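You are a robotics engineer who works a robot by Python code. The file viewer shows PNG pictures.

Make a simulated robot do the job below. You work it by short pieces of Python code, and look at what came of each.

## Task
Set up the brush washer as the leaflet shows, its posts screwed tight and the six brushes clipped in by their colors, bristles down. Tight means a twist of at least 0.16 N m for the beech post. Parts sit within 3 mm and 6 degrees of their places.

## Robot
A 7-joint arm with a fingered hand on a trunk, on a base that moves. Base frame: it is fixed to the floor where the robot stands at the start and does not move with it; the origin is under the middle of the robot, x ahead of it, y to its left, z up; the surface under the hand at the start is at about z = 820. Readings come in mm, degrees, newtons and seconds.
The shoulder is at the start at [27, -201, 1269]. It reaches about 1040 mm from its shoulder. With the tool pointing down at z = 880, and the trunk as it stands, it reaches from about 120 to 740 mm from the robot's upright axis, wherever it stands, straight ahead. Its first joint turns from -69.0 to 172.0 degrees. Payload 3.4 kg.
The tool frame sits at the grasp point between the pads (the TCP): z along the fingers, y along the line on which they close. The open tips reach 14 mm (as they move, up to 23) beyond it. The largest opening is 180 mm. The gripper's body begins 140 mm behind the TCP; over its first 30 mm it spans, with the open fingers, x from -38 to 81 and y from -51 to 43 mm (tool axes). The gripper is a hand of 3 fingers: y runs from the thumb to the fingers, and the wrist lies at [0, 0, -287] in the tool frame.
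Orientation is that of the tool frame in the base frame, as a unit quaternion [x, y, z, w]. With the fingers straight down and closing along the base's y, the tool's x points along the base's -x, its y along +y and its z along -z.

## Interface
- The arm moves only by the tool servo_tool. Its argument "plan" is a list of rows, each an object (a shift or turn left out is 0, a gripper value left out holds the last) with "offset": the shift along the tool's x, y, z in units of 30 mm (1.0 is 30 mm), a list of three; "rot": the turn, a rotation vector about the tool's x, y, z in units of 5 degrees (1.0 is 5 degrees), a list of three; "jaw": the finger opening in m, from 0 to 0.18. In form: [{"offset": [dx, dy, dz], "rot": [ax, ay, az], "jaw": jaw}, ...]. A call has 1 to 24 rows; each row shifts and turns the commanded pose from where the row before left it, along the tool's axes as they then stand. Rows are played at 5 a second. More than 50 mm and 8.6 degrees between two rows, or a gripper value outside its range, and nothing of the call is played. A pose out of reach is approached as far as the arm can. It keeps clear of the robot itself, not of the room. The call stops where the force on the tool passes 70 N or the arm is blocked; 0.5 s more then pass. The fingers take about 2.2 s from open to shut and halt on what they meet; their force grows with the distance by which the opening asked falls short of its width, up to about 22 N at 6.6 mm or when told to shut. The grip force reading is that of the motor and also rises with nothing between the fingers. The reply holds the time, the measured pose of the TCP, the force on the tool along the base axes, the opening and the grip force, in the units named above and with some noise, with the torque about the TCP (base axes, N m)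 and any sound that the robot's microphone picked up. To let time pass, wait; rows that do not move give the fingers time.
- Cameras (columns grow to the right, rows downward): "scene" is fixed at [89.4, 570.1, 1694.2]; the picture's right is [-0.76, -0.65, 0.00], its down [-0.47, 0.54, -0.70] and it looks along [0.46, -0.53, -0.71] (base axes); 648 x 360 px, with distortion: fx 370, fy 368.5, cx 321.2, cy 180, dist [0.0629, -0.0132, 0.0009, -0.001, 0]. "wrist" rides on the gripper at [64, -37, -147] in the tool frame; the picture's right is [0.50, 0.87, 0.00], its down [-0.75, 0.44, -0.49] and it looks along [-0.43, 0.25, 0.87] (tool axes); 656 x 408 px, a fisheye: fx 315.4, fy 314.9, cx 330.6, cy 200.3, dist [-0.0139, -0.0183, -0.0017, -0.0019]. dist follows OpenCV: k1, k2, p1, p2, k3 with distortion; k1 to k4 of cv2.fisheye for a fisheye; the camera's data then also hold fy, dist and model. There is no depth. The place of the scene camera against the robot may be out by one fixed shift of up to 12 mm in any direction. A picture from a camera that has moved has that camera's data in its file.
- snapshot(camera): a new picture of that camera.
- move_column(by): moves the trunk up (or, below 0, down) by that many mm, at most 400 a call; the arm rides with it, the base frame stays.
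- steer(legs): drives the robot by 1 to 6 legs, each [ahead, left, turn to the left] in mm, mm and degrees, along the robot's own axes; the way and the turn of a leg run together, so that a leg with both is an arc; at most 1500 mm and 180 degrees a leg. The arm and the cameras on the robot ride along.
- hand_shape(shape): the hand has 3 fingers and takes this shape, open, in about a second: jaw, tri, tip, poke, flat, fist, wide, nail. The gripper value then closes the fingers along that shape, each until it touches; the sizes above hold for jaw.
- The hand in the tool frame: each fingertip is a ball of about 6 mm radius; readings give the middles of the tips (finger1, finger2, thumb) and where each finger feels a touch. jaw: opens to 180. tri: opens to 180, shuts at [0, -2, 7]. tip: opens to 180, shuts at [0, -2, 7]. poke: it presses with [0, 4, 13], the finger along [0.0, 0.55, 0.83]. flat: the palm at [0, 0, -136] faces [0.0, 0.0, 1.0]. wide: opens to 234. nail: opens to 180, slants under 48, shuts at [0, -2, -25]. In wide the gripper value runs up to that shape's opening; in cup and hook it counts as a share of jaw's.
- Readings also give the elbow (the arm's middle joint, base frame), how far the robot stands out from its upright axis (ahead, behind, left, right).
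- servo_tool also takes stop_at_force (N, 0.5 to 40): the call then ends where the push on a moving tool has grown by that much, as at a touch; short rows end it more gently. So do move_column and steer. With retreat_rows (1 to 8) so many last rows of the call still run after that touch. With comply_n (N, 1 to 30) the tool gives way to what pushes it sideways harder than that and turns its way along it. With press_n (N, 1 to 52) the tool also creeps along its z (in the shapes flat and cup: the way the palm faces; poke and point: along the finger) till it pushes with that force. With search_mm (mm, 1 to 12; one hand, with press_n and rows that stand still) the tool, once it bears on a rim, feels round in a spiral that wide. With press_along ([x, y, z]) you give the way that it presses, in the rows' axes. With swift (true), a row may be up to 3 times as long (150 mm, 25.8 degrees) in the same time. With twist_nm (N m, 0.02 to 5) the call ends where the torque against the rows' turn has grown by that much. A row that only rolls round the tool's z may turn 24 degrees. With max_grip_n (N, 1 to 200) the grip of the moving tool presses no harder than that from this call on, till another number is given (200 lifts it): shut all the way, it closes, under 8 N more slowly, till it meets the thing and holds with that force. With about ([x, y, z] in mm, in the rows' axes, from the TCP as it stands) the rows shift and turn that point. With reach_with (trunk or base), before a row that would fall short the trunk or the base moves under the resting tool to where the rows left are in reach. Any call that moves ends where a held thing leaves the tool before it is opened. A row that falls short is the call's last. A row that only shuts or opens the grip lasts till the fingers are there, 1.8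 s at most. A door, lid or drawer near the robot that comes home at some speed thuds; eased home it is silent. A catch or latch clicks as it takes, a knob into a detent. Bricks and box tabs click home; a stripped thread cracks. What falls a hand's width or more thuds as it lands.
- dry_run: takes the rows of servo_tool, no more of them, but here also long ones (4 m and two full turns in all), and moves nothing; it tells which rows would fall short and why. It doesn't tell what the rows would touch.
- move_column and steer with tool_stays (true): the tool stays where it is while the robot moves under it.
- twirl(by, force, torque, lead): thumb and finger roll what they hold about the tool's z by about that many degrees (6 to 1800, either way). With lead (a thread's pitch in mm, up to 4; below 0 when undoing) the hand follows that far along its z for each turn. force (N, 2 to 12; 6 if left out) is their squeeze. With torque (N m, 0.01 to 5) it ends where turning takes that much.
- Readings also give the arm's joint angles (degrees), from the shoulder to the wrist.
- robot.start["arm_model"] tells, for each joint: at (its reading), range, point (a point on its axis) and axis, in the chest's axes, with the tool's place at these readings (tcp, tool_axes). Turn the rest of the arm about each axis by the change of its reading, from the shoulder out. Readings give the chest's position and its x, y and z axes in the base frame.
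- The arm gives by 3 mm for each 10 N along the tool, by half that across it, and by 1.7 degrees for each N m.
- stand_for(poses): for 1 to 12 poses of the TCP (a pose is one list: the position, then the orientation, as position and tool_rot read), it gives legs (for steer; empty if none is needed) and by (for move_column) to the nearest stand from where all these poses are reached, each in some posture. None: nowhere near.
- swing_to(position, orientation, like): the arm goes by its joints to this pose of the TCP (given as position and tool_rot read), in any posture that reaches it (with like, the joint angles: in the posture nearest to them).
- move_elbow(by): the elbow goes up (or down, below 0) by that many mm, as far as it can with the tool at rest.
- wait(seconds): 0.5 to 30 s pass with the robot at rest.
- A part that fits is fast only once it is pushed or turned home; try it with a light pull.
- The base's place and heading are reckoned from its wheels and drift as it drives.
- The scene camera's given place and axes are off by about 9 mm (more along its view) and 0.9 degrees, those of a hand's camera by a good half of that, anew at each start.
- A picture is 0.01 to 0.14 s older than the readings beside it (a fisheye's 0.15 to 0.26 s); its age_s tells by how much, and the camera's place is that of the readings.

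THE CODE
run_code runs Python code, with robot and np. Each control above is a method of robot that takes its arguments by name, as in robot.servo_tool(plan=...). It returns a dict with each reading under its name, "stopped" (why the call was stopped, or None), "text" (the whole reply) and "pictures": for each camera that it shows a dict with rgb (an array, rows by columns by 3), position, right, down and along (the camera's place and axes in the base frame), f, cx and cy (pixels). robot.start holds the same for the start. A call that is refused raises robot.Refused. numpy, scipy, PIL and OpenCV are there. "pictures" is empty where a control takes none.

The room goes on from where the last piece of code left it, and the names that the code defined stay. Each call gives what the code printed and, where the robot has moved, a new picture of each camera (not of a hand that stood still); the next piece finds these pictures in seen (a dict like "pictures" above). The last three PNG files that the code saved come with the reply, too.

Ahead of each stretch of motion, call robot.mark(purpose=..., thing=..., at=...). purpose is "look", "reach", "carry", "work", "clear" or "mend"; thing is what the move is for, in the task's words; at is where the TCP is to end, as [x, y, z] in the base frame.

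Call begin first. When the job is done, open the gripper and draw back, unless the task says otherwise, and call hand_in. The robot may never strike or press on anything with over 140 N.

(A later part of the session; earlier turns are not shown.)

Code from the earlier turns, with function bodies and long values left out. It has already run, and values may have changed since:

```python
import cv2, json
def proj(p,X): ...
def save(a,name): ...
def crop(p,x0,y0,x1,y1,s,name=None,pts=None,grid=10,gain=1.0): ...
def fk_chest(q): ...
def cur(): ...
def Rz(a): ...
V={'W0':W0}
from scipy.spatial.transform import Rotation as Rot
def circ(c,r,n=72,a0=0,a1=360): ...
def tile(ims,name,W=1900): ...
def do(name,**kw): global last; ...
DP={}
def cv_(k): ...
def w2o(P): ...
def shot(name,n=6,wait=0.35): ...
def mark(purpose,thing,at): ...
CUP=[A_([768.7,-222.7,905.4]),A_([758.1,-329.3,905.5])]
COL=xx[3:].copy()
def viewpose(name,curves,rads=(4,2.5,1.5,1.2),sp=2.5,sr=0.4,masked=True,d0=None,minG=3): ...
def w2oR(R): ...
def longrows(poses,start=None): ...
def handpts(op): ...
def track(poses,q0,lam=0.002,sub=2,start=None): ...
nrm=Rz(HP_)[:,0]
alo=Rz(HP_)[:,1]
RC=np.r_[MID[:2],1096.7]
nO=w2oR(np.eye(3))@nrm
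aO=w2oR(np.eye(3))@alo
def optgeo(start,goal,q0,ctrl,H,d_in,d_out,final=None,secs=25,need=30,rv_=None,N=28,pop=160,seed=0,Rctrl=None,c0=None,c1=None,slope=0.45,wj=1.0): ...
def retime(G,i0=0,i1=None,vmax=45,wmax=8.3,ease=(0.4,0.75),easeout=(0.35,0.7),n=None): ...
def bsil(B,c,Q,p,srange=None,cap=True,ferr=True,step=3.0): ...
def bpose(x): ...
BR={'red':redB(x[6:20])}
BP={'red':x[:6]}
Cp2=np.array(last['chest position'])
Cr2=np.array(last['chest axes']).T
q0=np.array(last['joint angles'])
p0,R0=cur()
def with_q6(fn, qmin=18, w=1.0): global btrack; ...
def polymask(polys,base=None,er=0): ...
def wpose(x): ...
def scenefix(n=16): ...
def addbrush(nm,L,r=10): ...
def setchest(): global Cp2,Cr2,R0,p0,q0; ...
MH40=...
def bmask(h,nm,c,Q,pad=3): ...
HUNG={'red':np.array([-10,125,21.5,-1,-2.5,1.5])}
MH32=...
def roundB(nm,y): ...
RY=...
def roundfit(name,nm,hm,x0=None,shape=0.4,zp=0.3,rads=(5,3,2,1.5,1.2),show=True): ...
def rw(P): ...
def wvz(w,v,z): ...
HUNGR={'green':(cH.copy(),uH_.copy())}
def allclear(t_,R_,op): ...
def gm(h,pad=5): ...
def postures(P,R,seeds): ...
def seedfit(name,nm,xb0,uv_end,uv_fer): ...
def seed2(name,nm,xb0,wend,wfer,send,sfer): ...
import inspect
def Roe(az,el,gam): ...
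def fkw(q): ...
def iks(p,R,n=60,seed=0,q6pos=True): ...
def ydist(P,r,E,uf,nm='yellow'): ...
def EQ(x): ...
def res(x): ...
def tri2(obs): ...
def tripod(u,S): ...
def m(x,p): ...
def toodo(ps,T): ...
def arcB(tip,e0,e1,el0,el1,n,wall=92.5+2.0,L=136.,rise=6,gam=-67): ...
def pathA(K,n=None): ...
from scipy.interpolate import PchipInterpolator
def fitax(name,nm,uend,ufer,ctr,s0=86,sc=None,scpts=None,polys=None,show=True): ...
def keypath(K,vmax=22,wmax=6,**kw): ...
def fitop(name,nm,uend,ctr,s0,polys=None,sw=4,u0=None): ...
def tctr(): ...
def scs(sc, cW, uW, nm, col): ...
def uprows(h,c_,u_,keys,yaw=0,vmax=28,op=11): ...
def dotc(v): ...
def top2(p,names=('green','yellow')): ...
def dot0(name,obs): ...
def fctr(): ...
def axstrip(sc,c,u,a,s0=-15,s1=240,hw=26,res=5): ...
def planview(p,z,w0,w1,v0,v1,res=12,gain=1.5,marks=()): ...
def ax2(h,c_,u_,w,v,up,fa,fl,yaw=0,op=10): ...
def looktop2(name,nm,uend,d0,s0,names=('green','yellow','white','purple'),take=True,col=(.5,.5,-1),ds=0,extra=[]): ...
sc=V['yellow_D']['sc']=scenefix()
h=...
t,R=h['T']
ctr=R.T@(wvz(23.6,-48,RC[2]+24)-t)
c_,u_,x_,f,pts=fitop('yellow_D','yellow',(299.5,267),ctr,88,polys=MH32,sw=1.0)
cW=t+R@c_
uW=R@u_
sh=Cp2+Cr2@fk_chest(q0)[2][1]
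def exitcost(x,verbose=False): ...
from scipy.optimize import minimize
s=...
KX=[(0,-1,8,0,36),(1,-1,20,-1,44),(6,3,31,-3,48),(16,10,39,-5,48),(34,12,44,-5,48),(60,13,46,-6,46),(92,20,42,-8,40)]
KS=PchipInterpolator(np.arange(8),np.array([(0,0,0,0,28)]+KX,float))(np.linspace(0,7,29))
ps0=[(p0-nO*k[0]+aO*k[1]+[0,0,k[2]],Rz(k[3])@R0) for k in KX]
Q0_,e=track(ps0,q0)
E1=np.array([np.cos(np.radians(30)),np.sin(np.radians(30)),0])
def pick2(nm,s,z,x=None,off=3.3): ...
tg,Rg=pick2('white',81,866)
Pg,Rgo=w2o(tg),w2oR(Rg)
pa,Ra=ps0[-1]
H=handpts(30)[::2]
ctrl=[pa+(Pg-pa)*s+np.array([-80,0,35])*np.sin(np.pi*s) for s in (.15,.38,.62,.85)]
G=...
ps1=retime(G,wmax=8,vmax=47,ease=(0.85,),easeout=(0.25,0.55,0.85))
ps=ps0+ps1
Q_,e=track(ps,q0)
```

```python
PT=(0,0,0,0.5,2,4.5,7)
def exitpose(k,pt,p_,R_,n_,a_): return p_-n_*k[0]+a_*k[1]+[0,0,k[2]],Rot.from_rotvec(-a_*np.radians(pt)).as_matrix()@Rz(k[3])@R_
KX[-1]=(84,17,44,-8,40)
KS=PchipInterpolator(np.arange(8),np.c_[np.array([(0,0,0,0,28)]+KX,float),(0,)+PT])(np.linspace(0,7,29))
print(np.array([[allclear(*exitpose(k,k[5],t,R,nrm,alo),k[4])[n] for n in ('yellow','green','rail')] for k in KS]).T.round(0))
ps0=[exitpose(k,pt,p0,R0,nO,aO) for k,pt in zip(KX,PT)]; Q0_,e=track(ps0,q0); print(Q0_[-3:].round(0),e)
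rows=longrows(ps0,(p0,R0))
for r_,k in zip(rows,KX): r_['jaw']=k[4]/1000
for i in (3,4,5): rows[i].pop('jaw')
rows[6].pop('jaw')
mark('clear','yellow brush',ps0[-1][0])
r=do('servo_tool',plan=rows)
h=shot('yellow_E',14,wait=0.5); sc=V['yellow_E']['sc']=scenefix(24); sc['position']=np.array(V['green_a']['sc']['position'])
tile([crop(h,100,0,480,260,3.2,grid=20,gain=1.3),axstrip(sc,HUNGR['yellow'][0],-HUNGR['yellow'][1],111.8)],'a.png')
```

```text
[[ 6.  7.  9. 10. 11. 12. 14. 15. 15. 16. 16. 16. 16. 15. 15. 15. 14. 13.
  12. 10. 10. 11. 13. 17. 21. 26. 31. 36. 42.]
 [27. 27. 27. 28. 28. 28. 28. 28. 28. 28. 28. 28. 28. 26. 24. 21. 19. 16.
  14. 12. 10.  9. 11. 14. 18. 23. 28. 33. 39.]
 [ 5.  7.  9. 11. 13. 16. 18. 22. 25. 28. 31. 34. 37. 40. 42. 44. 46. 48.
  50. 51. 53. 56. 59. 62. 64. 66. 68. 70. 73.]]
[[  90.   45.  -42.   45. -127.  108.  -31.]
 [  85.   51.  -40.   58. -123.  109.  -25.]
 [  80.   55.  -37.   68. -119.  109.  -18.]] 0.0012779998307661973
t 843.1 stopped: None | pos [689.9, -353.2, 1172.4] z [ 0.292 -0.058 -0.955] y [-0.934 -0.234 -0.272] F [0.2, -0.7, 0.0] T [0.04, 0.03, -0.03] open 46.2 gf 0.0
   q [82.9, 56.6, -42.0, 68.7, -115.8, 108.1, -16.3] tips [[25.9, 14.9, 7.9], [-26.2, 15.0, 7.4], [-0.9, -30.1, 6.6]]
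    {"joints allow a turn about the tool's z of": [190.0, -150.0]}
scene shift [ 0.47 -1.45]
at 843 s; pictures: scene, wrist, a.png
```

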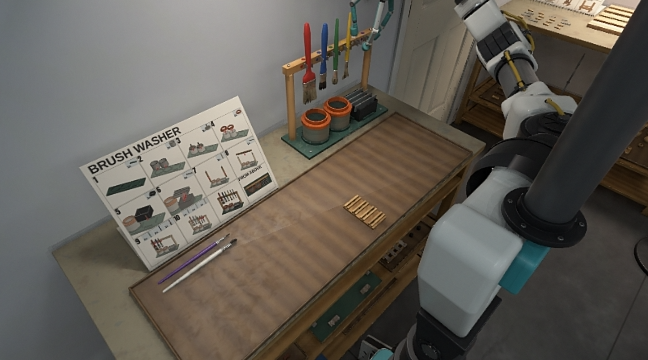

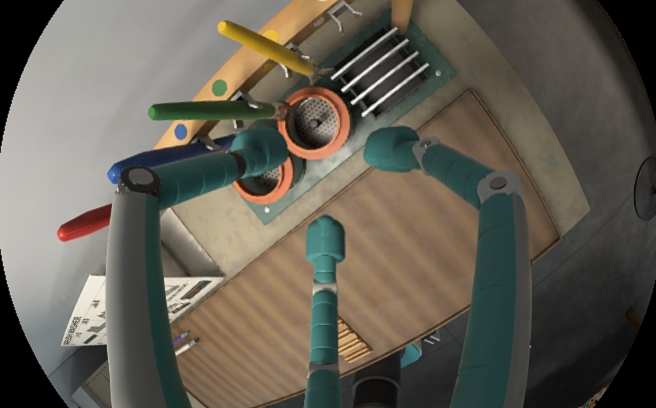

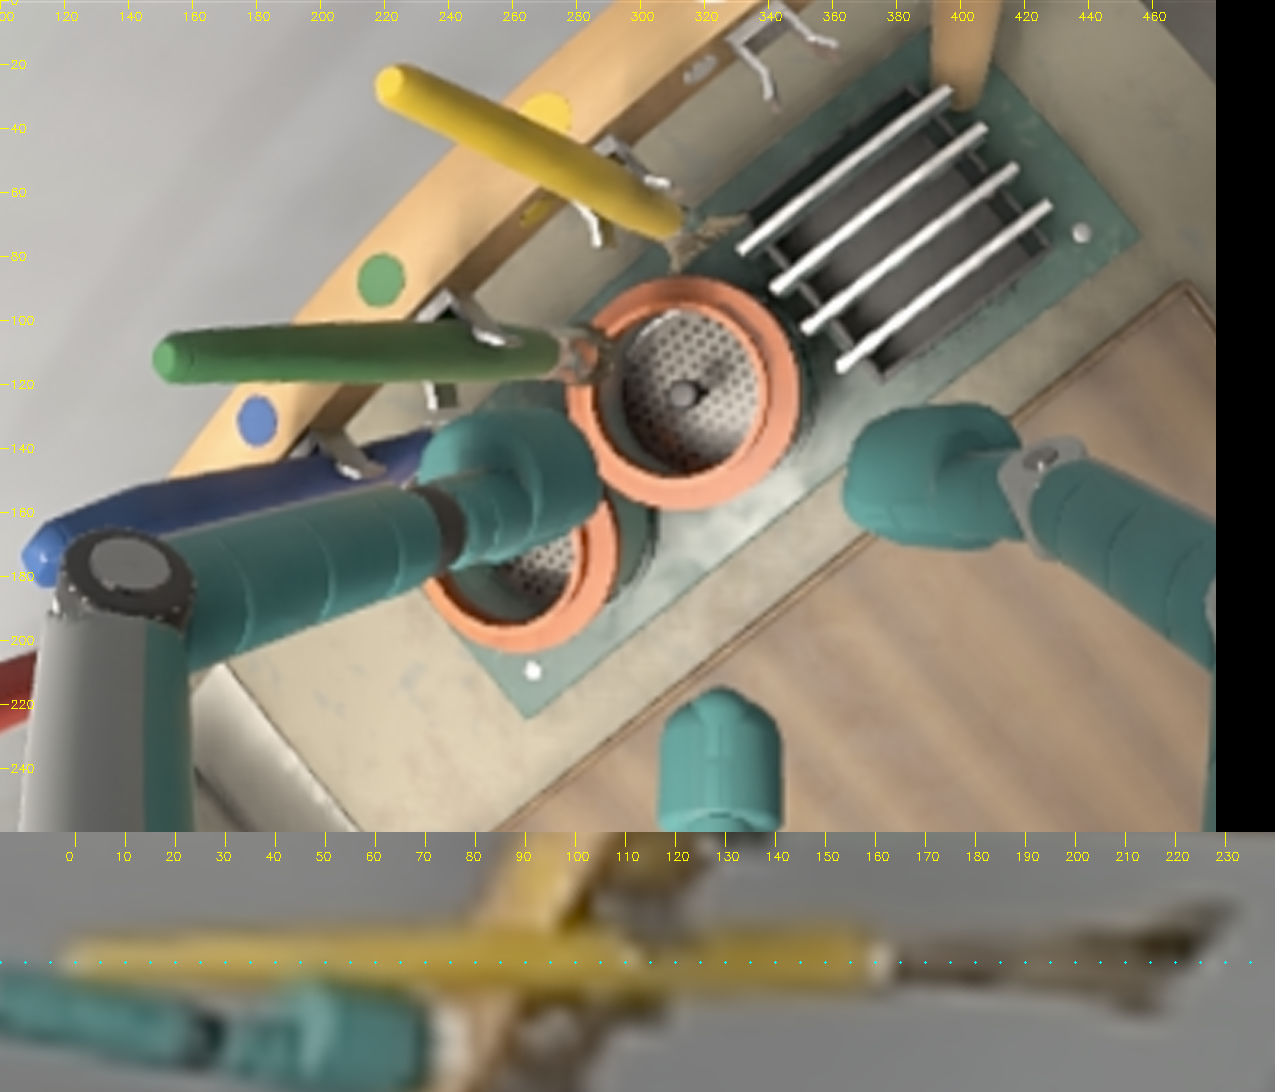

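```python
V['yellow_E']['mask']=polymask(MH40+bmask(h,'blue',*wpose(HUNG['blue']),pad=8)+[[(215,15),(320,60),(315,85),(212,42)],[(140,95),(295,95),(295,125),(140,125)]])
h=viewpose('yellow_E',lambda p:top2(p,('green','yellow'))+[circ((*CUP[1][:2],921.5),COL[1],60)],rads=(6,4,3,2,1.5,1.2),sp=4,sr=0.6,minG=5,d0=DP['yellow_D'])
tipW=rw(HUNGR['yellow'][0]-HUNGR['yellow'][1]*110.2); print(tipW)
save(planview(h,tipW[2],0,45,-80,-20,res=16,marks=[(tipW[0],tipW[1]+d) for d in (-17,0,17)]),'a.png')
setchest(); H=handpts(30)[::2]; pa,Ra=p0,R0
ctrl=[pa+(Pg-pa)*s+np.array([-40,0,35])*np.sin(np.pi*s) for s in (.15,.38,.62,.85)]
G=with_q6(lambda:optgeo((pa,Ra),(Pg,Rgo),q0,ctrl,H,-nO*40+aO*40+[0,0,-20],np.array([0,0,65.]),secs=45,need=55,slope=0.55),qmin=14)
ps=retime(G,wmax=8,vmax=46,ease=(0.35,0.6,0.85),easeout=(0.25,0.55,0.85)); Q_,e=track(ps,q0); print(len(ps),e)
for (p,R_),q in zip(ps,Q_[1:]): print(p.round(0),R_[:,2].round(2),q.round(0))
rows=longrows(ps,(p0,R0)); print(robot.dry_run(plan=rows)['text'][:60])
```

```text
yellow_E pose corr [-0.28 -2.86 -1.69  0.33  0.17 -0.04]
[ 20.5 -50.5 987.3]
gens 80 cost 654
len 811 turn 101; clear [46. 55. 61. 63. 70. 67. 73. 69. 77. 88. 64. 57. 56. 56. 56. 57. 57. 57.
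 57. 56. 55. 55. 55. 56. 57. 44. 29. 12.] arm 139.0 
  end [[66.0, -20.0, -57.0, 42.0, -137.0, 97.0, 112.0], [70.0, -19.0, -65.0, 41.0, -127.0, 93.0, 114.0]] maxstep 9.0 margin 3.0 min|q6| 93.0 err 0.0 elbow [ 433.   98. 1135.]
21 0.0014856371724173293
[ 683. -341. 1166.] [ 0.31 -0.05 -0.95] [  80.   58.  -41.   72. -114.  107.  -13.]
[ 676. -320. 1154.] [ 0.35 -0.02 -0.94] [  76.   60.  -39.   78. -111.  104.   -6.]
[ 671. -289. 1136.] [ 0.38  0.02 -0.92] [  70.   62.  -37.   84. -108.  100.    2.]
[ 669. -251. 1115.] [ 0.39  0.08 -0.92] [  66.   61.  -36.   88. -105.   97.   11.]
[ 668. -211. 1095.] [ 0.36  0.13 -0.92] [  64.   59.  -36.   90. -104.   96.   19.]
[ 668. -171. 1077.] [ 0.32  0.17 -0.93] [  63.   56.  -37.   91. -104.   97.   26.]
[ 669. -130. 1059.] [ 0.28  0.21 -0.94] [  63.   52.  -38.   90. -104.   97.   33.]
[ 669.  -89. 1043.] [ 0.23  0.25 -0.94] [  62.   48.  -40.   90. -104.   98.   40.]
[ 670.  -47. 1028.] [ 0.19  0.27 -0.94] [  62.   43.  -41.   89. -104.   98.   46.]
[ 670.   -5. 1013.] [ 0.15  0.29 -0.94] [  62.   39.  -43.   87. -105.   99.   52.]
[ 669.   37. 1000.] [ 0.11  0.31 -0.95] [  62.   34.  -44.   86. -106.   99.   59.]
[668.  80. 987.] [ 0.09  0.31 -0.95] [  62.   29.  -46.   85. -108.   98.   66.]
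[665. 123. 975.] [ 0.07  0.3  -0.95] [  62.   25.  -48.   84. -111.   98.   73.]
[662. 166. 963.] [ 0.06  0.28 -0.96] [  63.   20.  -50.   82. -114.   98.   81.]
[659. 207. 946.] [ 0.01  0.26 -0.97] [  63.   14.  -52.   76. -115.   99.   86.]
[656. 248. 932.] [ 0.    0.21 -0.98] [  64.    7.  -54.   72. -119.   99.   93.]
[652. 290. 918.] [-0.    0.16 -0.99] [  65.    1.  -57.   66. -122.   99.  100.]
[648. 330. 903.] [-0.   0.1 -1. ] [  66.   -6.  -59.   59. -126.   99.  106.]
[645. 363. 888.] [-0.    0.04 -1.  ] [  68.  -13.  -60.   50. -129.   98.  110.]
[643. 383. 875.] [-0.    0.01 -1.  ] [  68.  -18.  -61.   44. -131.   96.  112.]
[642. 388. 866.] [-0. -0. -1.] [  68.  -19.  -61.   41. -132.   95.  113.]
every row is in reach
fingertips at the last pose, as now be
at 843 s; pictures: scene, wrist, a.png
```

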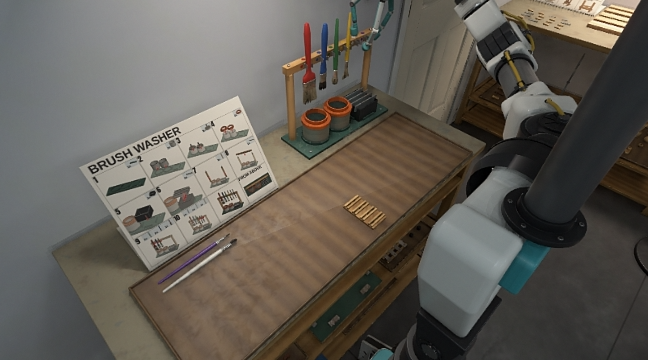

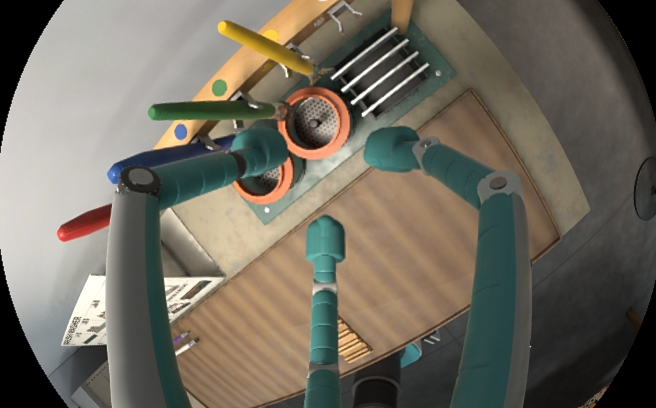

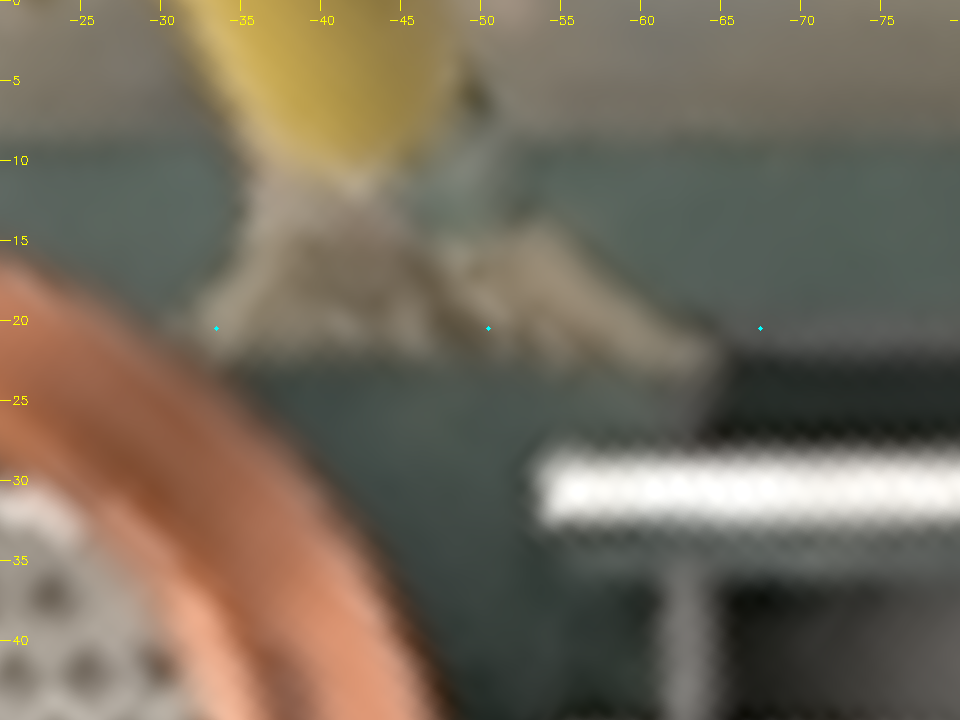

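```python
for i,o in zip((8,10,12,14),(40,33,27,23)): rows[i]['jaw']=o/1000
mark('reach','white brush',Pg)
r=do('servo_tool',plan=rows,max_grip_n=4)
h=shot('white_a',14,wait=0.5); V['white_a']['sc']=scenefix()
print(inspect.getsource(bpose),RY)
pts=np.vstack([proj(h,np.vstack(bsil(BR[n],*bpose(BP[n]),h,srange=(6,155),step=5))) for n in ('white','purple')])
crop(h,170,0,500,408,3.2,'a.png',grid=20,gain=1.2,pts=pts)
```

```text
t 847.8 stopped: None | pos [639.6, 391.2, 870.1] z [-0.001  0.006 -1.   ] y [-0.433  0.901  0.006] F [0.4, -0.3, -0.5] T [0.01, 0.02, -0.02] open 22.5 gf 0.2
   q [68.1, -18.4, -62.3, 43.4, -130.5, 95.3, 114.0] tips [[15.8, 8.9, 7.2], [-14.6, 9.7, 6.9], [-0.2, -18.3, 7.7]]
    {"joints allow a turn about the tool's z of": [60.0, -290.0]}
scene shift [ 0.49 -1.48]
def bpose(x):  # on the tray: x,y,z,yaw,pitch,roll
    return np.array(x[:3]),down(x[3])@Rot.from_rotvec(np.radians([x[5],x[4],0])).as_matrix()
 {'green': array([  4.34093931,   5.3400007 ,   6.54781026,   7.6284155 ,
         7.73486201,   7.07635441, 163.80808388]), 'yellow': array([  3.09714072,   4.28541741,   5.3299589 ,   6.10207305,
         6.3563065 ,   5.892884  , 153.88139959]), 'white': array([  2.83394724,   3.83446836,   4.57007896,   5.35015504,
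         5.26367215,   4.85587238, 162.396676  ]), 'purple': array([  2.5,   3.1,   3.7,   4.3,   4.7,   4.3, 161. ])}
at 848 s; pictures: scene, wrist, a.png
```

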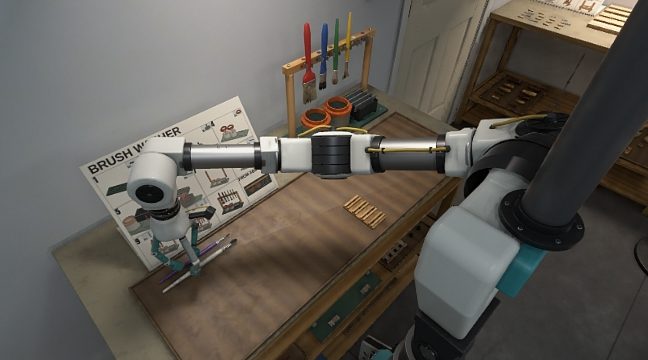

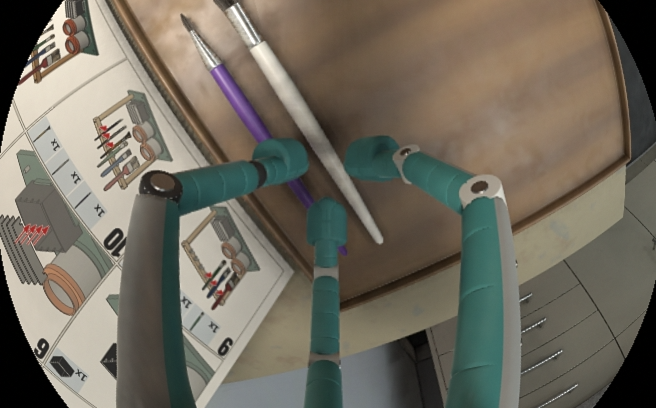

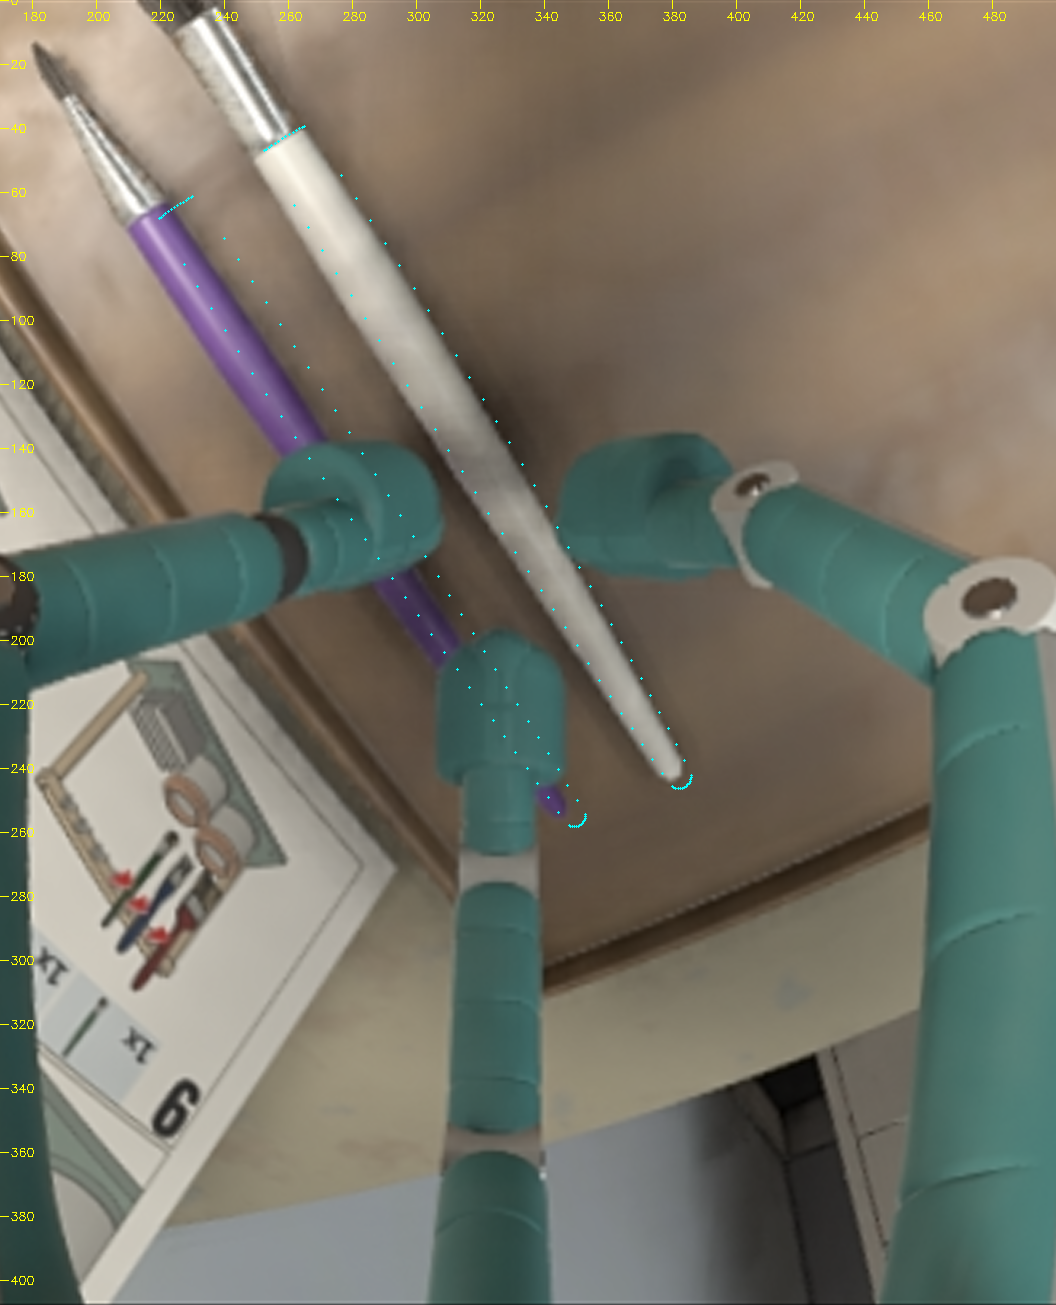

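```python
MW=[[(248,155),(262,134),(298,134),(310,155),(305,176),(262,192),(178,218),(180,408),(110,408),(112,200),(140,166),(246,158)],[(341,160),(350,135),(390,130),(402,140),(424,140),(475,168),(505,178),(526,260),(526,408),(442,408),(458,300),(456,216),(405,185),(345,182)],[(324,193),(346,204),(350,248),(341,252),(345,408),(299,408),(307,252),(302,248),(303,206)]]
x0=BP['white'].copy(); x0[0]+=3.5; h,xw,xb,pw=roundfit('white_a','white',MW,x0,shape=0.2,zp=0.5,rads=(6,4,2,1.5,1.2))
x0=BP['purple'].copy(); x0[0]+=6; h,xp,xbp,pp_=roundfit('white_a','purple',MW,x0,shape=0.4,zp=0.5,rads=(6,4,2,1.5,1.2))
def trayview(h,x,nm,s0=-10,s1=230,hw=14,res=6):
    c,Q=bpose(x[:6]); S,Y=np.meshgrid(np.arange(s0,s1,1/res),np.arange(-hw,hw,1/res)); uv=proj(h,c-(S.reshape(-1,1)-BR[nm]['a'])*Q[:,0]+Y.reshape(-1,1)*Q[:,1]).reshape(*S.shape,2).astype(np.float32)
    o=np.clip(255*(np.clip(cv2.remap(np.asarray(h['rgb'],np.float32),uv[...,0],uv[...,1],cv2.INTER_CUBIC),0,255)/255)**(1/1.3),0,255).astype(np.uint8).copy()
    for s in range(0,int(s1),10): x_=int((s-s0)*res); cv2.line(o,(x_,0),(x_,14),(255,255,0),1); cv2.putText(o,str(s),(x_-10,28),0,0.4,(255,255,0),1)
    return o
save(np.vstack([trayview(h,xw,'white'),trayview(h,xp,'purple')]),'b.png')
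crop(h,170,0,420,280,4,'a.png',grid=20,gain=1.2,pts=np.vstack([pw,pp_]))
```

```text
[640.2  359.79 833.73 265.59  -0.84  -0.     2.84   3.76   4.65   5.43
   5.7    5.09 162.31] n 158 med 0.1
white in tool [ 15.7 -24.   35.    1.1  -0.7 119.9]
[668.21 354.13 832.58 265.61  -0.28   0.     2.38   3.1    4.17   4.37
   5.15   4.63 159.66] n 91 med 0.17
purple in tool [ -7.1 -41.1  36.1   0.5  -0.4 119.9]
at 848 s; pictures: b.png, a.png
```

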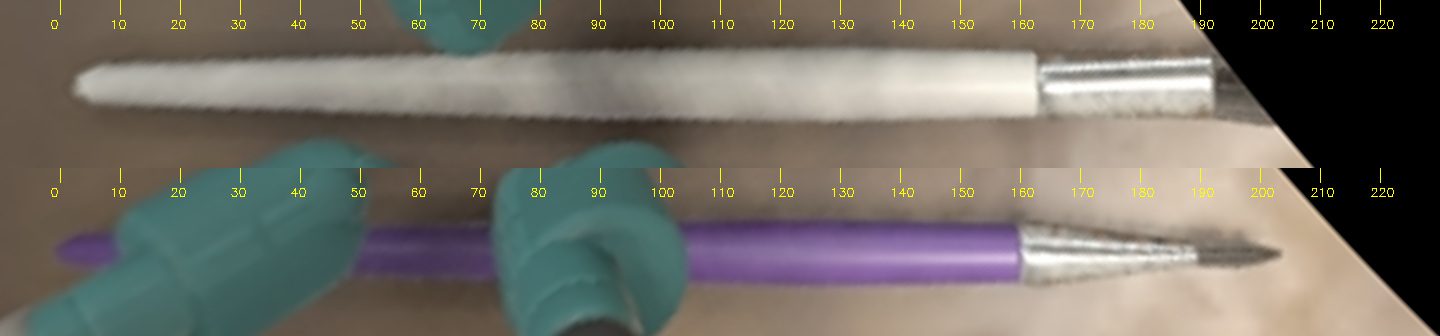

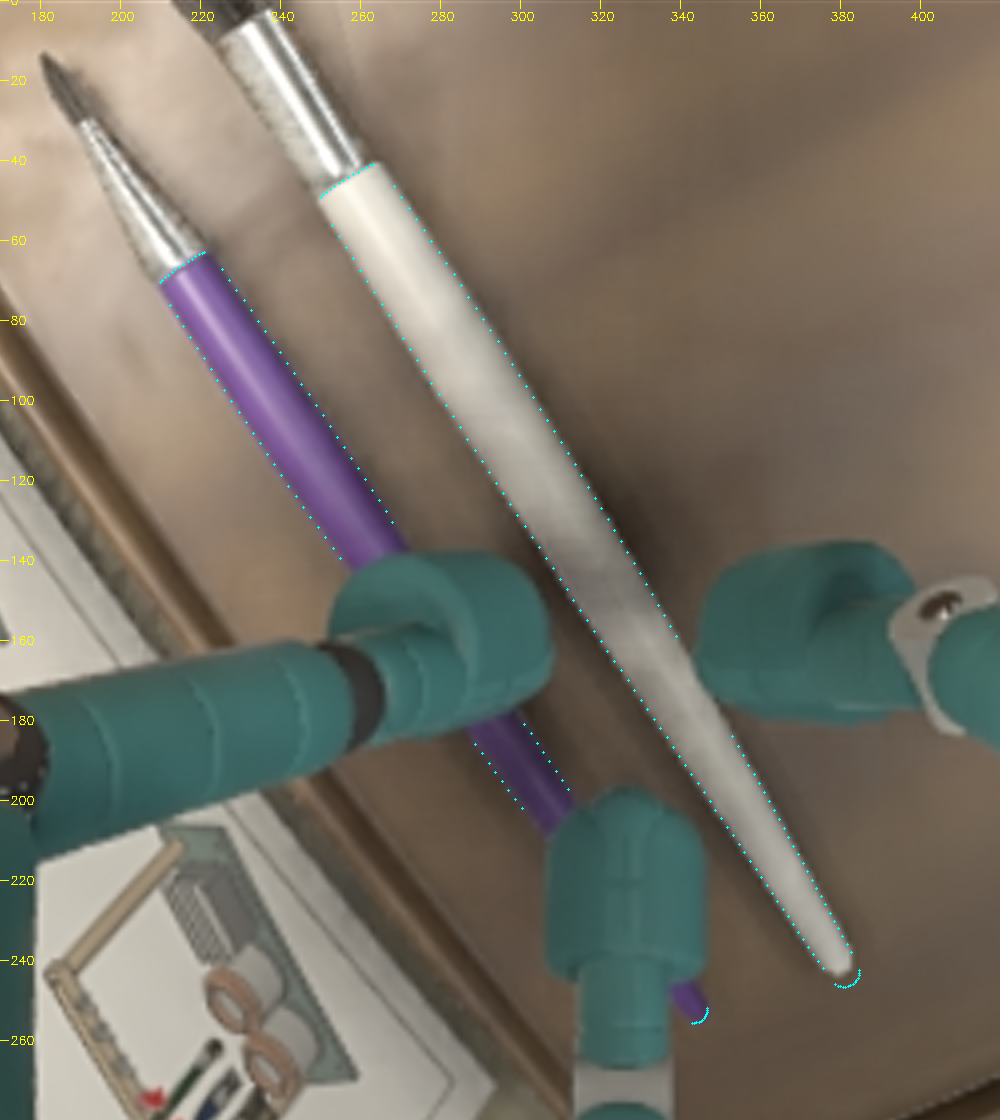

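```python
AX=np.array([-0.5,0.866,0])
def desc2(xb,nm,s,off,dz,extra=(1,1,1,1,1,1)):
    d_=np.array([np.cos(np.radians(xb[5])),np.sin(np.radians(xb[5])),0]); P=xb[:3]+d_*(BR[nm]['a']-s); d=P-E1*off; d[2]=0; print('shift across %.1f along %.1f'%(d@E1,d@AX))
    rows=[{'offset':((d*f+[0,0,dz*s_])/30).tolist(),'rot':[0,0,(xb[5]-120)*f/5]} for f,s_ in zip((.6,.4,0,0,0),(.22,.3,.24,.15,.09))]
    return rows+[{'offset':[0,0,e/30]} for e in extra]
rows=desc2(xb+[-0.5,0.3,0,0,0,0],'white',81.5,3.5,26.5)
mark('reach','white brush',cur()[0]-[0,0,29])
r=do('servo_tool',plan=rows,stop_at_force=2.5)
h=shot('white_b',14,wait=0.4)
crop(h,170,0,440,320,3.6,'a.png',grid=20,gain=1.2)
```

```text
shift across -2.1 along -2.0
t 850.5 stopped: stopped in row 10: the force on the tool changed by as much as was asked; the commanded pose now lies on the row's line, as far along as the tool got | pos [641.9, 386.9, 839.4] z [-0.005  0.003 -1.   ] y [-0.431  0.902  0.005] F [-0.4, 0.2, -0.4] T [-0.01, 0.02, -0.02] open 25.2 gf 0.0
   q [66.3, -18.3, -63.4, 41.6, -131.2, 92.6, 113.0] tips [[15.8, 8.9, 7.2], [-14.6, 9.7, 6.9], [0.3, -18.1, 6.4]]
    {"joints allow a turn about the tool's z of": [60.0, -280.0], 'stopped in row 10': "the force on the tool changed by as much as was asked; the commanded pose now lies on the row's line, as far along as the tool got"}
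at 850 s; pictures: scene, wrist, a.png
```

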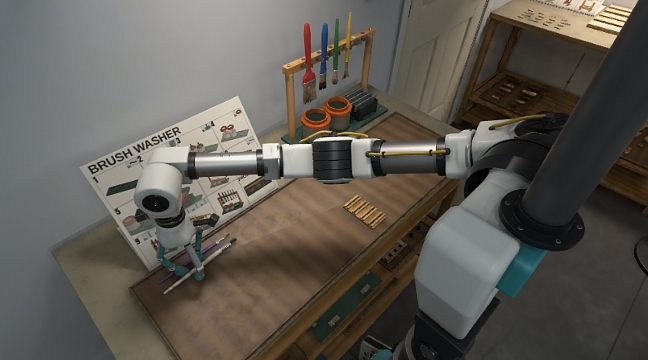

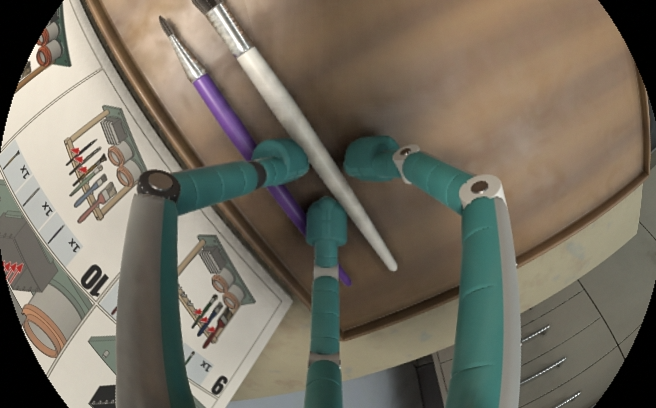

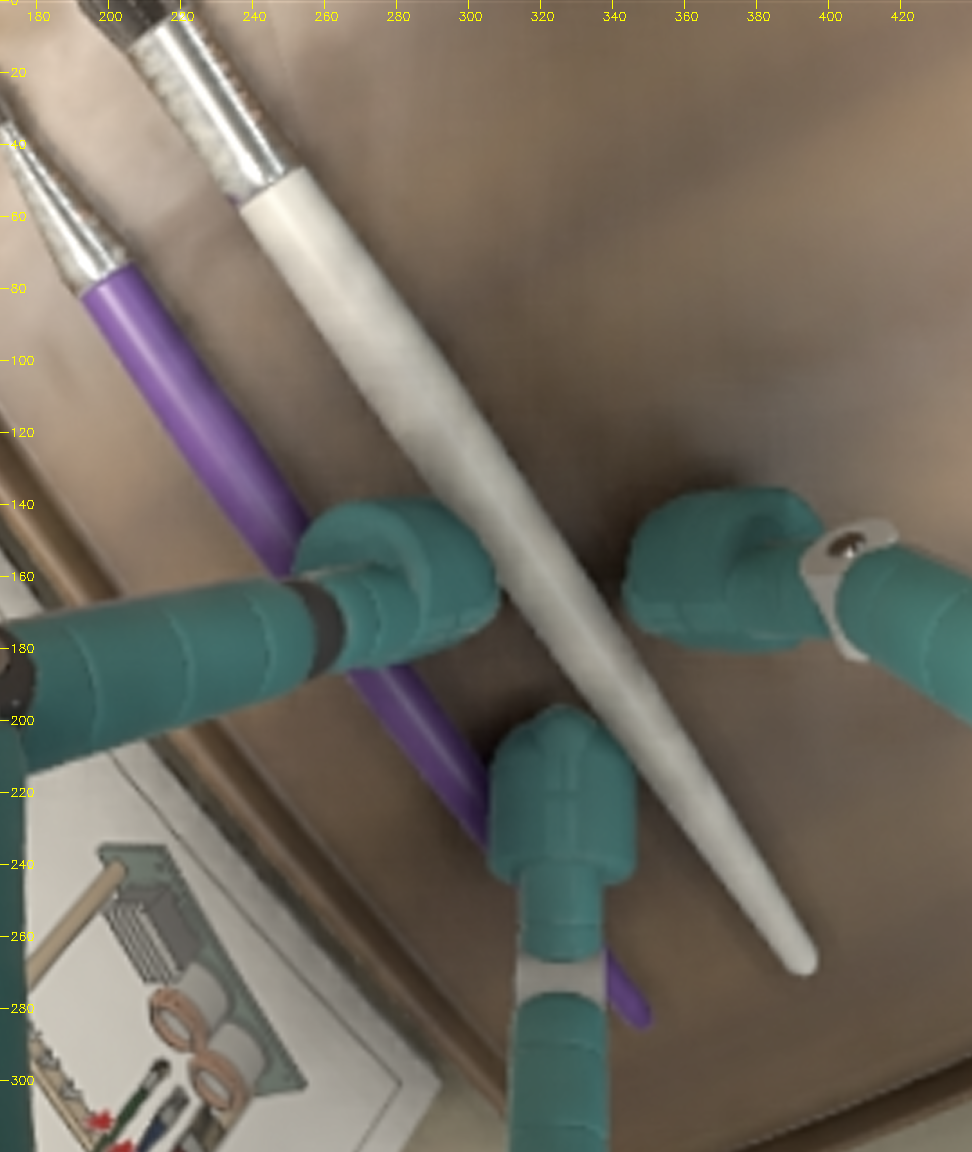

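```python
t,R=h['T']; zc=t[2]-7.2
x0=xw[:6].copy(); x0[2]=zc; RY['white']=xw[6:].copy()
h,xw2,xb,pw=roundfit('white_b','white',MW,x0,shape=0.2,zp=0.05,rads=(7,4,2,1.5,1.2))
x0=xp[:6].copy(); x0[2]=zc-0.7; RY['purple']=xp[6:].copy(); h,xp2,xbp,pp_=roundfit('white_b','purple',MW,x0,shape=0.3,zp=0.05,rads=(7,4,2,1.5,1.2))
save(np.vstack([trayview(h,xw2,'white'),trayview(h,xp2,'purple')]),'b.png')
d_=np.array([np.cos(np.radians(xb[5])),np.sin(np.radians(xb[5])),0]); print('across',(xb[:3]@E1).round(1),'s at the tips',(107.6+xb[:3]@d_).round(1))
```

```text
[639.88 357.52 833.25 267.33  -1.29   0.     2.89   3.88   4.72   5.47
   5.87   5.2  161.71] n 160 med 0.11
white in tool [ 15.2 -21.6   7.1   1.5  -1.1 118.1]
[669.25 353.2  832.56 265.78   0.07   0.     2.22   3.07   4.3    4.72
   5.14   4.78 160.46] n 94 med 0.11
purple in tool [ -9.5 -38.1   7.7   0.1  -0.2 119.6]
across 2.4 s at the tips 81.4
at 850 s; pictures: b.png
```

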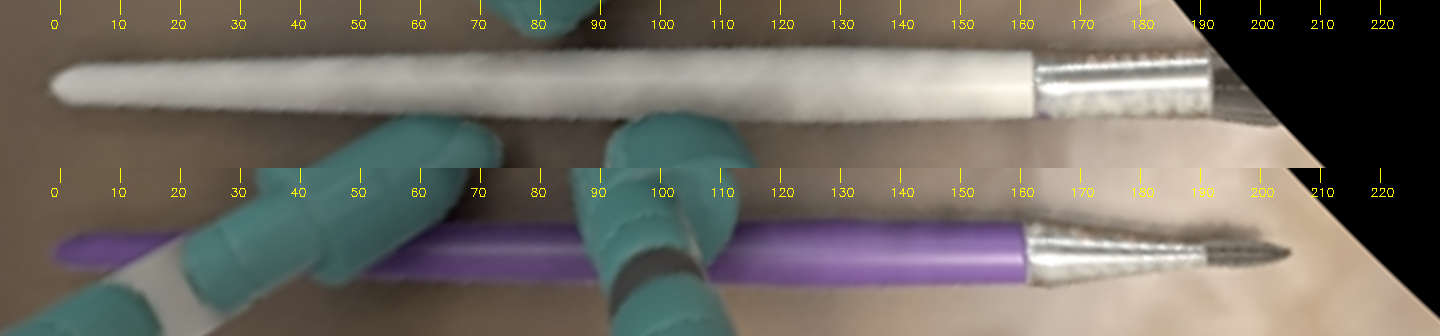

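```python
RY['white']=xw2[6:].copy(); RY['purple']=xp2[6:].copy(); BP['purple']=xp2[:6].copy()
for n in ('white','purple'):
    B=roundB(n,RY[n]); print(n,B['a'],B['b'].round(1),B['f']); BR[n]={**BR[n],**B}
d=-E1*0.9+AX*1.2
mark('reach','white brush',cur()[0])
r=do('servo_tool',plan=[{'offset':(d/30).tolist(),'rot':[0,0,-1.9/5],'jaw':0.016},{'jaw':0.005},{},{}],max_grip_n=4)
h=shot('white_c',10,wait=0.4)
crop(h,170,0,440,320,3.6,'a.png',grid=20,gain=1.2)
```

```text
white 107.6 [2.9 3.9 4.7 5.5 5.9 5.2] [(np.float64(161.70836817323706), np.float64(5.200849007851306), np.float64(5.200849007851306), 2)]
purple 104.7 [2.2 3.1 4.3 4.7 5.1 4.8] [(np.float64(160.4618290663178), np.float64(4.779832829636005), np.float64(4.779832829636005), 2)]
t 852.5 stopped: None | pos [642.6, 388.9, 839.4] z [-0.005  0.003 -1.   ] y [-0.464  0.886  0.005] F [0.2, 0.6, 1.0] T [0.02, 0.03, 0.04] open 14.0 gf 4.1
   q [66.5, -18.6, -63.5, 40.7, -131.0, 92.3, 110.7] tips [[12.0, 6.8, 7.1], [-9.6, 4.1, 6.0], [-0.1, -10.1, 6.7]]
    {'mean force': [0.06, 0.05, 0.34], 'touch': [[8.4, 3.5, 7.2], [-5.3, 5.9, 6.4], [4.0, -7.0, 6.7]], "joints allow a turn about the tool's z of": [60.0, -280.0]}
at 853 s; pictures: scene, wrist, a.png
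```

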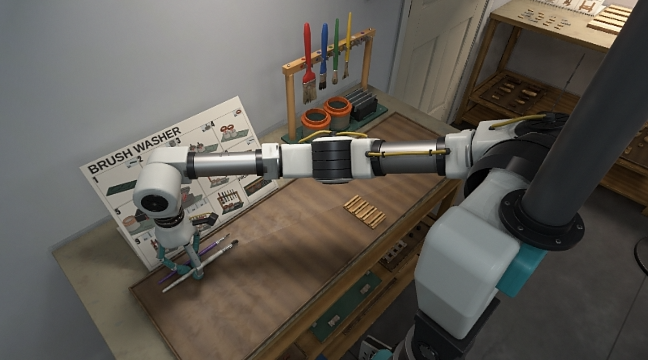

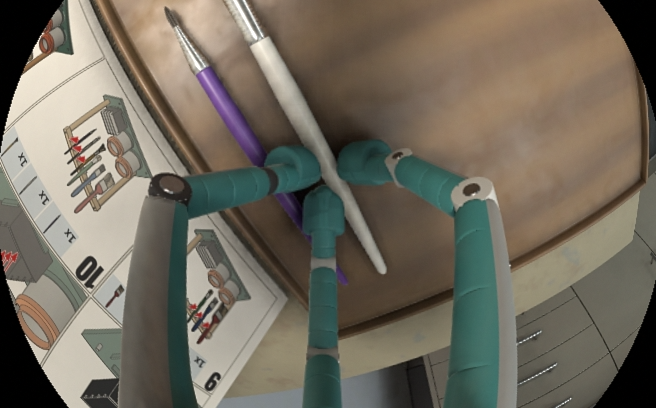

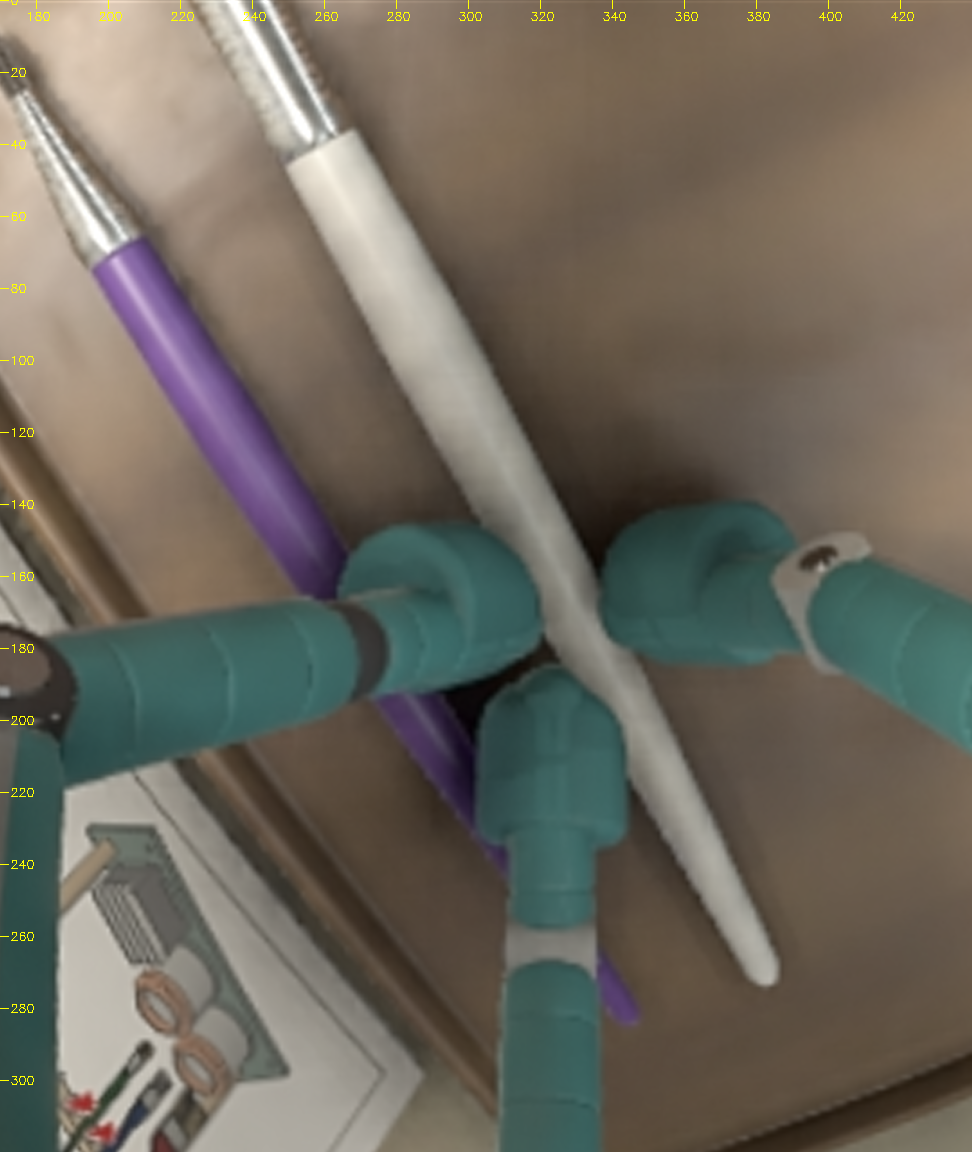

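```python
setchest(); t,R=h['T']; cg=np.array([2.6,1.0,6.8]); G0=t+R@cg; az0=np.degrees(np.arctan2(*(R@-AX)[[1,0]])); print(G0.round(1),az0)
def keypathW(K,cg,t,R,vmax=40,wmax=8.2,**kw):
    # K: pinch x,y,z (world), az, el, gam
    RK=[Roe(*k[3:6]) for k in K]; sK=np.r_[0,np.cumsum([np.hypot(np.linalg.norm(K[i+1,:3]-K[i,:3])/vmax,np.degrees(Rot.from_matrix(RK[i+1]@RK[i].T).magnitude())/wmax) for i in range(len(K)-1)])]
    KS=PchipInterpolator(sK,K)(np.linspace(0,sK[-1],300)); rv=Rot.from_matrix(R@RK[0].T).as_rotvec(); f=np.maximum(0,1-np.linspace(0,2,300))
    RR=np.array([Rot.from_rotvec(rv*a).as_matrix()@Roe(*k[3:6]) for k,a in zip(KS,f)]); PP=KS[:,:3]-RR@cg
    return retime((PP,RR),vmax=vmax,wmax=wmax,**kw)
def tiltkeys(G0,az0,dx=-45,dy=-235,zt=827.8):
    return np.array([[*G0,az0,-90,-60],[G0[0],G0[1]-2,G0[2]+8,az0,-89,-60],[G0[0]+dx*.05,G0[1]+dy*.12,zt+24,az0,-82,-60],[G0[0]+dx*.35,G0[1]+dy*.42,zt+26,az0,-67,-60],[G0[0]+dx*.7,G0[1]+dy*.74,zt+24.5,az0+1,-52,-60],[G0[0]+dx,G0[1]+dy,zt+24,az0+2,-40,-60]])
ps=keypathW(tiltkeys(G0,az0),cg,t,R,vmax=34,wmax=7,ease=(0.1,0.25,0.55,0.85),easeout=(0.35,0.7)); Q_,e=track(toodo(ps,(t,R)),q0); H=handpts(12); print(len(ps),e)
for (p,R_),q in zip(ps,Q_[1:]): P=p+H[:,:3]@R_.T; g=p+R_@cg; print(g.round(0),'tilt',np.degrees(np.arccos(-R_[2,2])).round(0),'phi',np.degrees(np.arcsin((g[2]-830.8)/81)).round(0),'low',(P[:,2]-H[:,3]).min().round(0),q.round(0))
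rows=longrows(ps,(t,R)); print(robot.dry_run(plan=rows)['text'][:60])
```

```text
[642.6 386.  832.1] -92.44988216003742
12 0.09783974555001633
[643. 385. 835.] tilt 0.0 phi 3.0 low 823.0 [  67.  -18.  -63.   41. -131.   93.  110.]
[643. 383. 842.] tilt 1.0 phi 8.0 low 830.0 [  68.  -19.  -64.   40. -131.   94.  110.]
[642. 371. 849.] tilt 5.0 phi 13.0 low 836.0 [  69.  -19.  -64.   40. -131.   96.  111.]
[639. 349. 852.] tilt 10.0 phi 15.0 low 838.0 [  70.  -20.  -66.   39. -132.  100.  111.]
[634. 322. 853.] tilt 16.0 phi 16.0 low 837.0 [  71.  -20.  -69.   39. -134.  104.  111.]
[628. 294. 854.] tilt 22.0 phi 16.0 low 836.0 [  71.  -19.  -71.   40. -135.  108.  112.]
[623. 266. 854.] tilt 27.0 phi 16.0 low 834.0 [  71.  -19.  -74.   41. -136.  111.  112.]
[617. 238. 853.] tilt 33.0 phi 16.0 low 832.0 [  70.  -18.  -77.   43. -137.  115.  112.]
[611. 209. 852.] tilt 39.0 phi 15.0 low 830.0 [  71.  -16.  -82.   44. -136.  115.  113.]
[604. 181. 852.] tilt 44.0 phi 15.0 low 828.0 [  72.  -16.  -89.   46. -132.  115.  114.]
[600. 161. 852.] tilt 48.0 phi 15.0 low 827.0 [  74.  -15.  -96.   46. -127.  115.  115.]
[598. 151. 852.] tilt 50.0 phi 15.0 low 827.0 [  76.  -15. -101.   46. -122.  115.  117.]
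every row is in reach
fingertips at the last pose, as now be
at 853 s; pictures: scene, wrist
```

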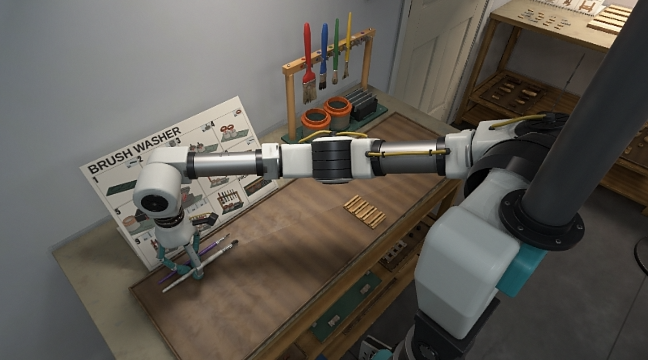

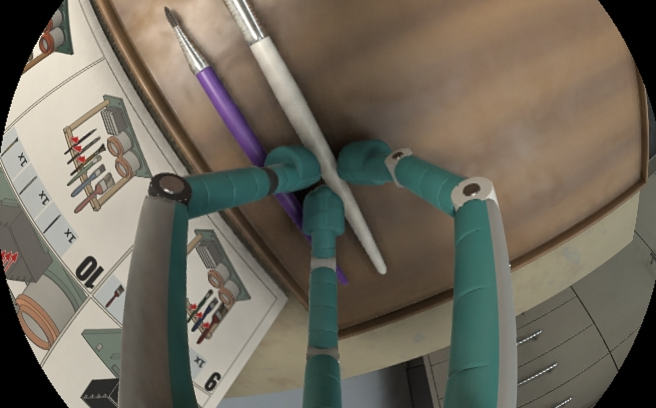

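```python
def tiltkeys(G0,az0,dx=-50,dy=-190,zt=827.3,azE=-40):
    da=azE-az0
    return np.array([[*G0,az0,-90,-60],[G0[0],G0[1]-2,G0[2]+9,az0,-89.5,-60],[G0[0]+dx*.08,G0[1]+dy*.13,zt+26,az0+da*.08,-83,-60],[G0[0]+dx*.38,G0[1]+dy*.43,zt+29,az0+da*.38,-68,-60],[G0[0]+dx*.72,G0[1]+dy*.74,zt+28.5,az0+da*.72,-53,-60],[G0[0]+dx,G0[1]+dy,zt+28,azE,-39,-60]])
ps=keypathW(tiltkeys(G0,az0),cg,t,R,vmax=34,wmax=8,ease=(0.1,0.25,0.55,0.85),easeout=(0.35,0.7)); Q_,e=track(toodo(ps,(t,R)),q0); H=handpts(12); print(len(ps),e)
cp,Qp=bpose(BP['purple']); Ep=cp+Qp[:,0]*104.7
for (p,R_),q in zip(ps,Q_[1:]): P=p+H[:,:3]@R_.T; g=p+R_@cg; print(g.round(0),'tilt',np.degrees(np.arccos(-R_[2,2])).round(0),'phi',np.degrees(np.arcsin((g[2]-830.3)/81)).round(0),'low',(P[:,2]-H[:,3]).min().round(0),'purple',ydist(P,H[:,3],Ep,-Qp[:,0],'purple').min().round(0),q.round(0))
rows=longrows(ps,(t,R)); print(robot.dry_run(plan=rows)['text'][:60])
```

```text
13 0.0018568473331829255
[643. 385. 835.] tilt 0.0 phi 4.0 low 824.0 purple -0.0 [  67.  -18.  -63.   41. -131.   93.  110.]
[643. 383. 843.] tilt 1.0 phi 9.0 low 831.0 purple 2.0 [  67.  -18.  -63.   41. -131.   94.  111.]
[641. 371. 851.] tilt 4.0 phi 15.0 low 838.0 purple 9.0 [  69.  -19.  -65.   41. -131.   97.  109.]
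[637. 352. 854.] tilt 9.0 phi 17.0 low 840.0 purple 13.0 [  70.  -19.  -67.   42. -132.  100.  106.]
[631. 332. 856.] tilt 15.0 phi 18.0 low 840.0 purple 17.0 [  70.  -18.  -71.   44. -133.  103.  103.]
[626. 312. 856.] tilt 20.0 phi 19.0 low 839.0 purple 21.0 [  70.  -17.  -74.   49. -134.  106.  101.]
[620. 293. 856.] tilt 25.0 phi 19.0 low 837.0 purple 23.0 [  71.  -15.  -79.   55. -135.  108.   99.]
[615. 273. 856.] tilt 30.0 phi 19.0 low 836.0 purple 26.0 [  71.  -13.  -83.   62. -136.  110.   98.]
[609. 254. 856.] tilt 35.0 phi 18.0 low 834.0 purple 31.0 [  71.  -11.  -87.   69. -138.  112.   97.]
[604. 234. 856.] tilt 40.0 phi 18.0 low 833.0 purple 39.0 [  72.   -8.  -92.   76. -140.  113.   97.]
[598. 216. 856.] tilt 45.0 phi 18.0 low 832.0 purple 50.0 [  73.   -6.  -96.   83. -142.  114.   97.]
[594. 202. 855.] tilt 49.0 phi 18.0 low 831.0 purple 58.0 [  74.   -5. -100.   88. -145.  115.   98.]
[593. 196. 855.] tilt 51.0 phi 18.0 low 830.0 purple 63.0 [  74.   -5. -102.   90. -146.  115.   98.]
every row is in reach
fingertips at the last pose, as now be
at 853 s; pictures: scene, wrist
```

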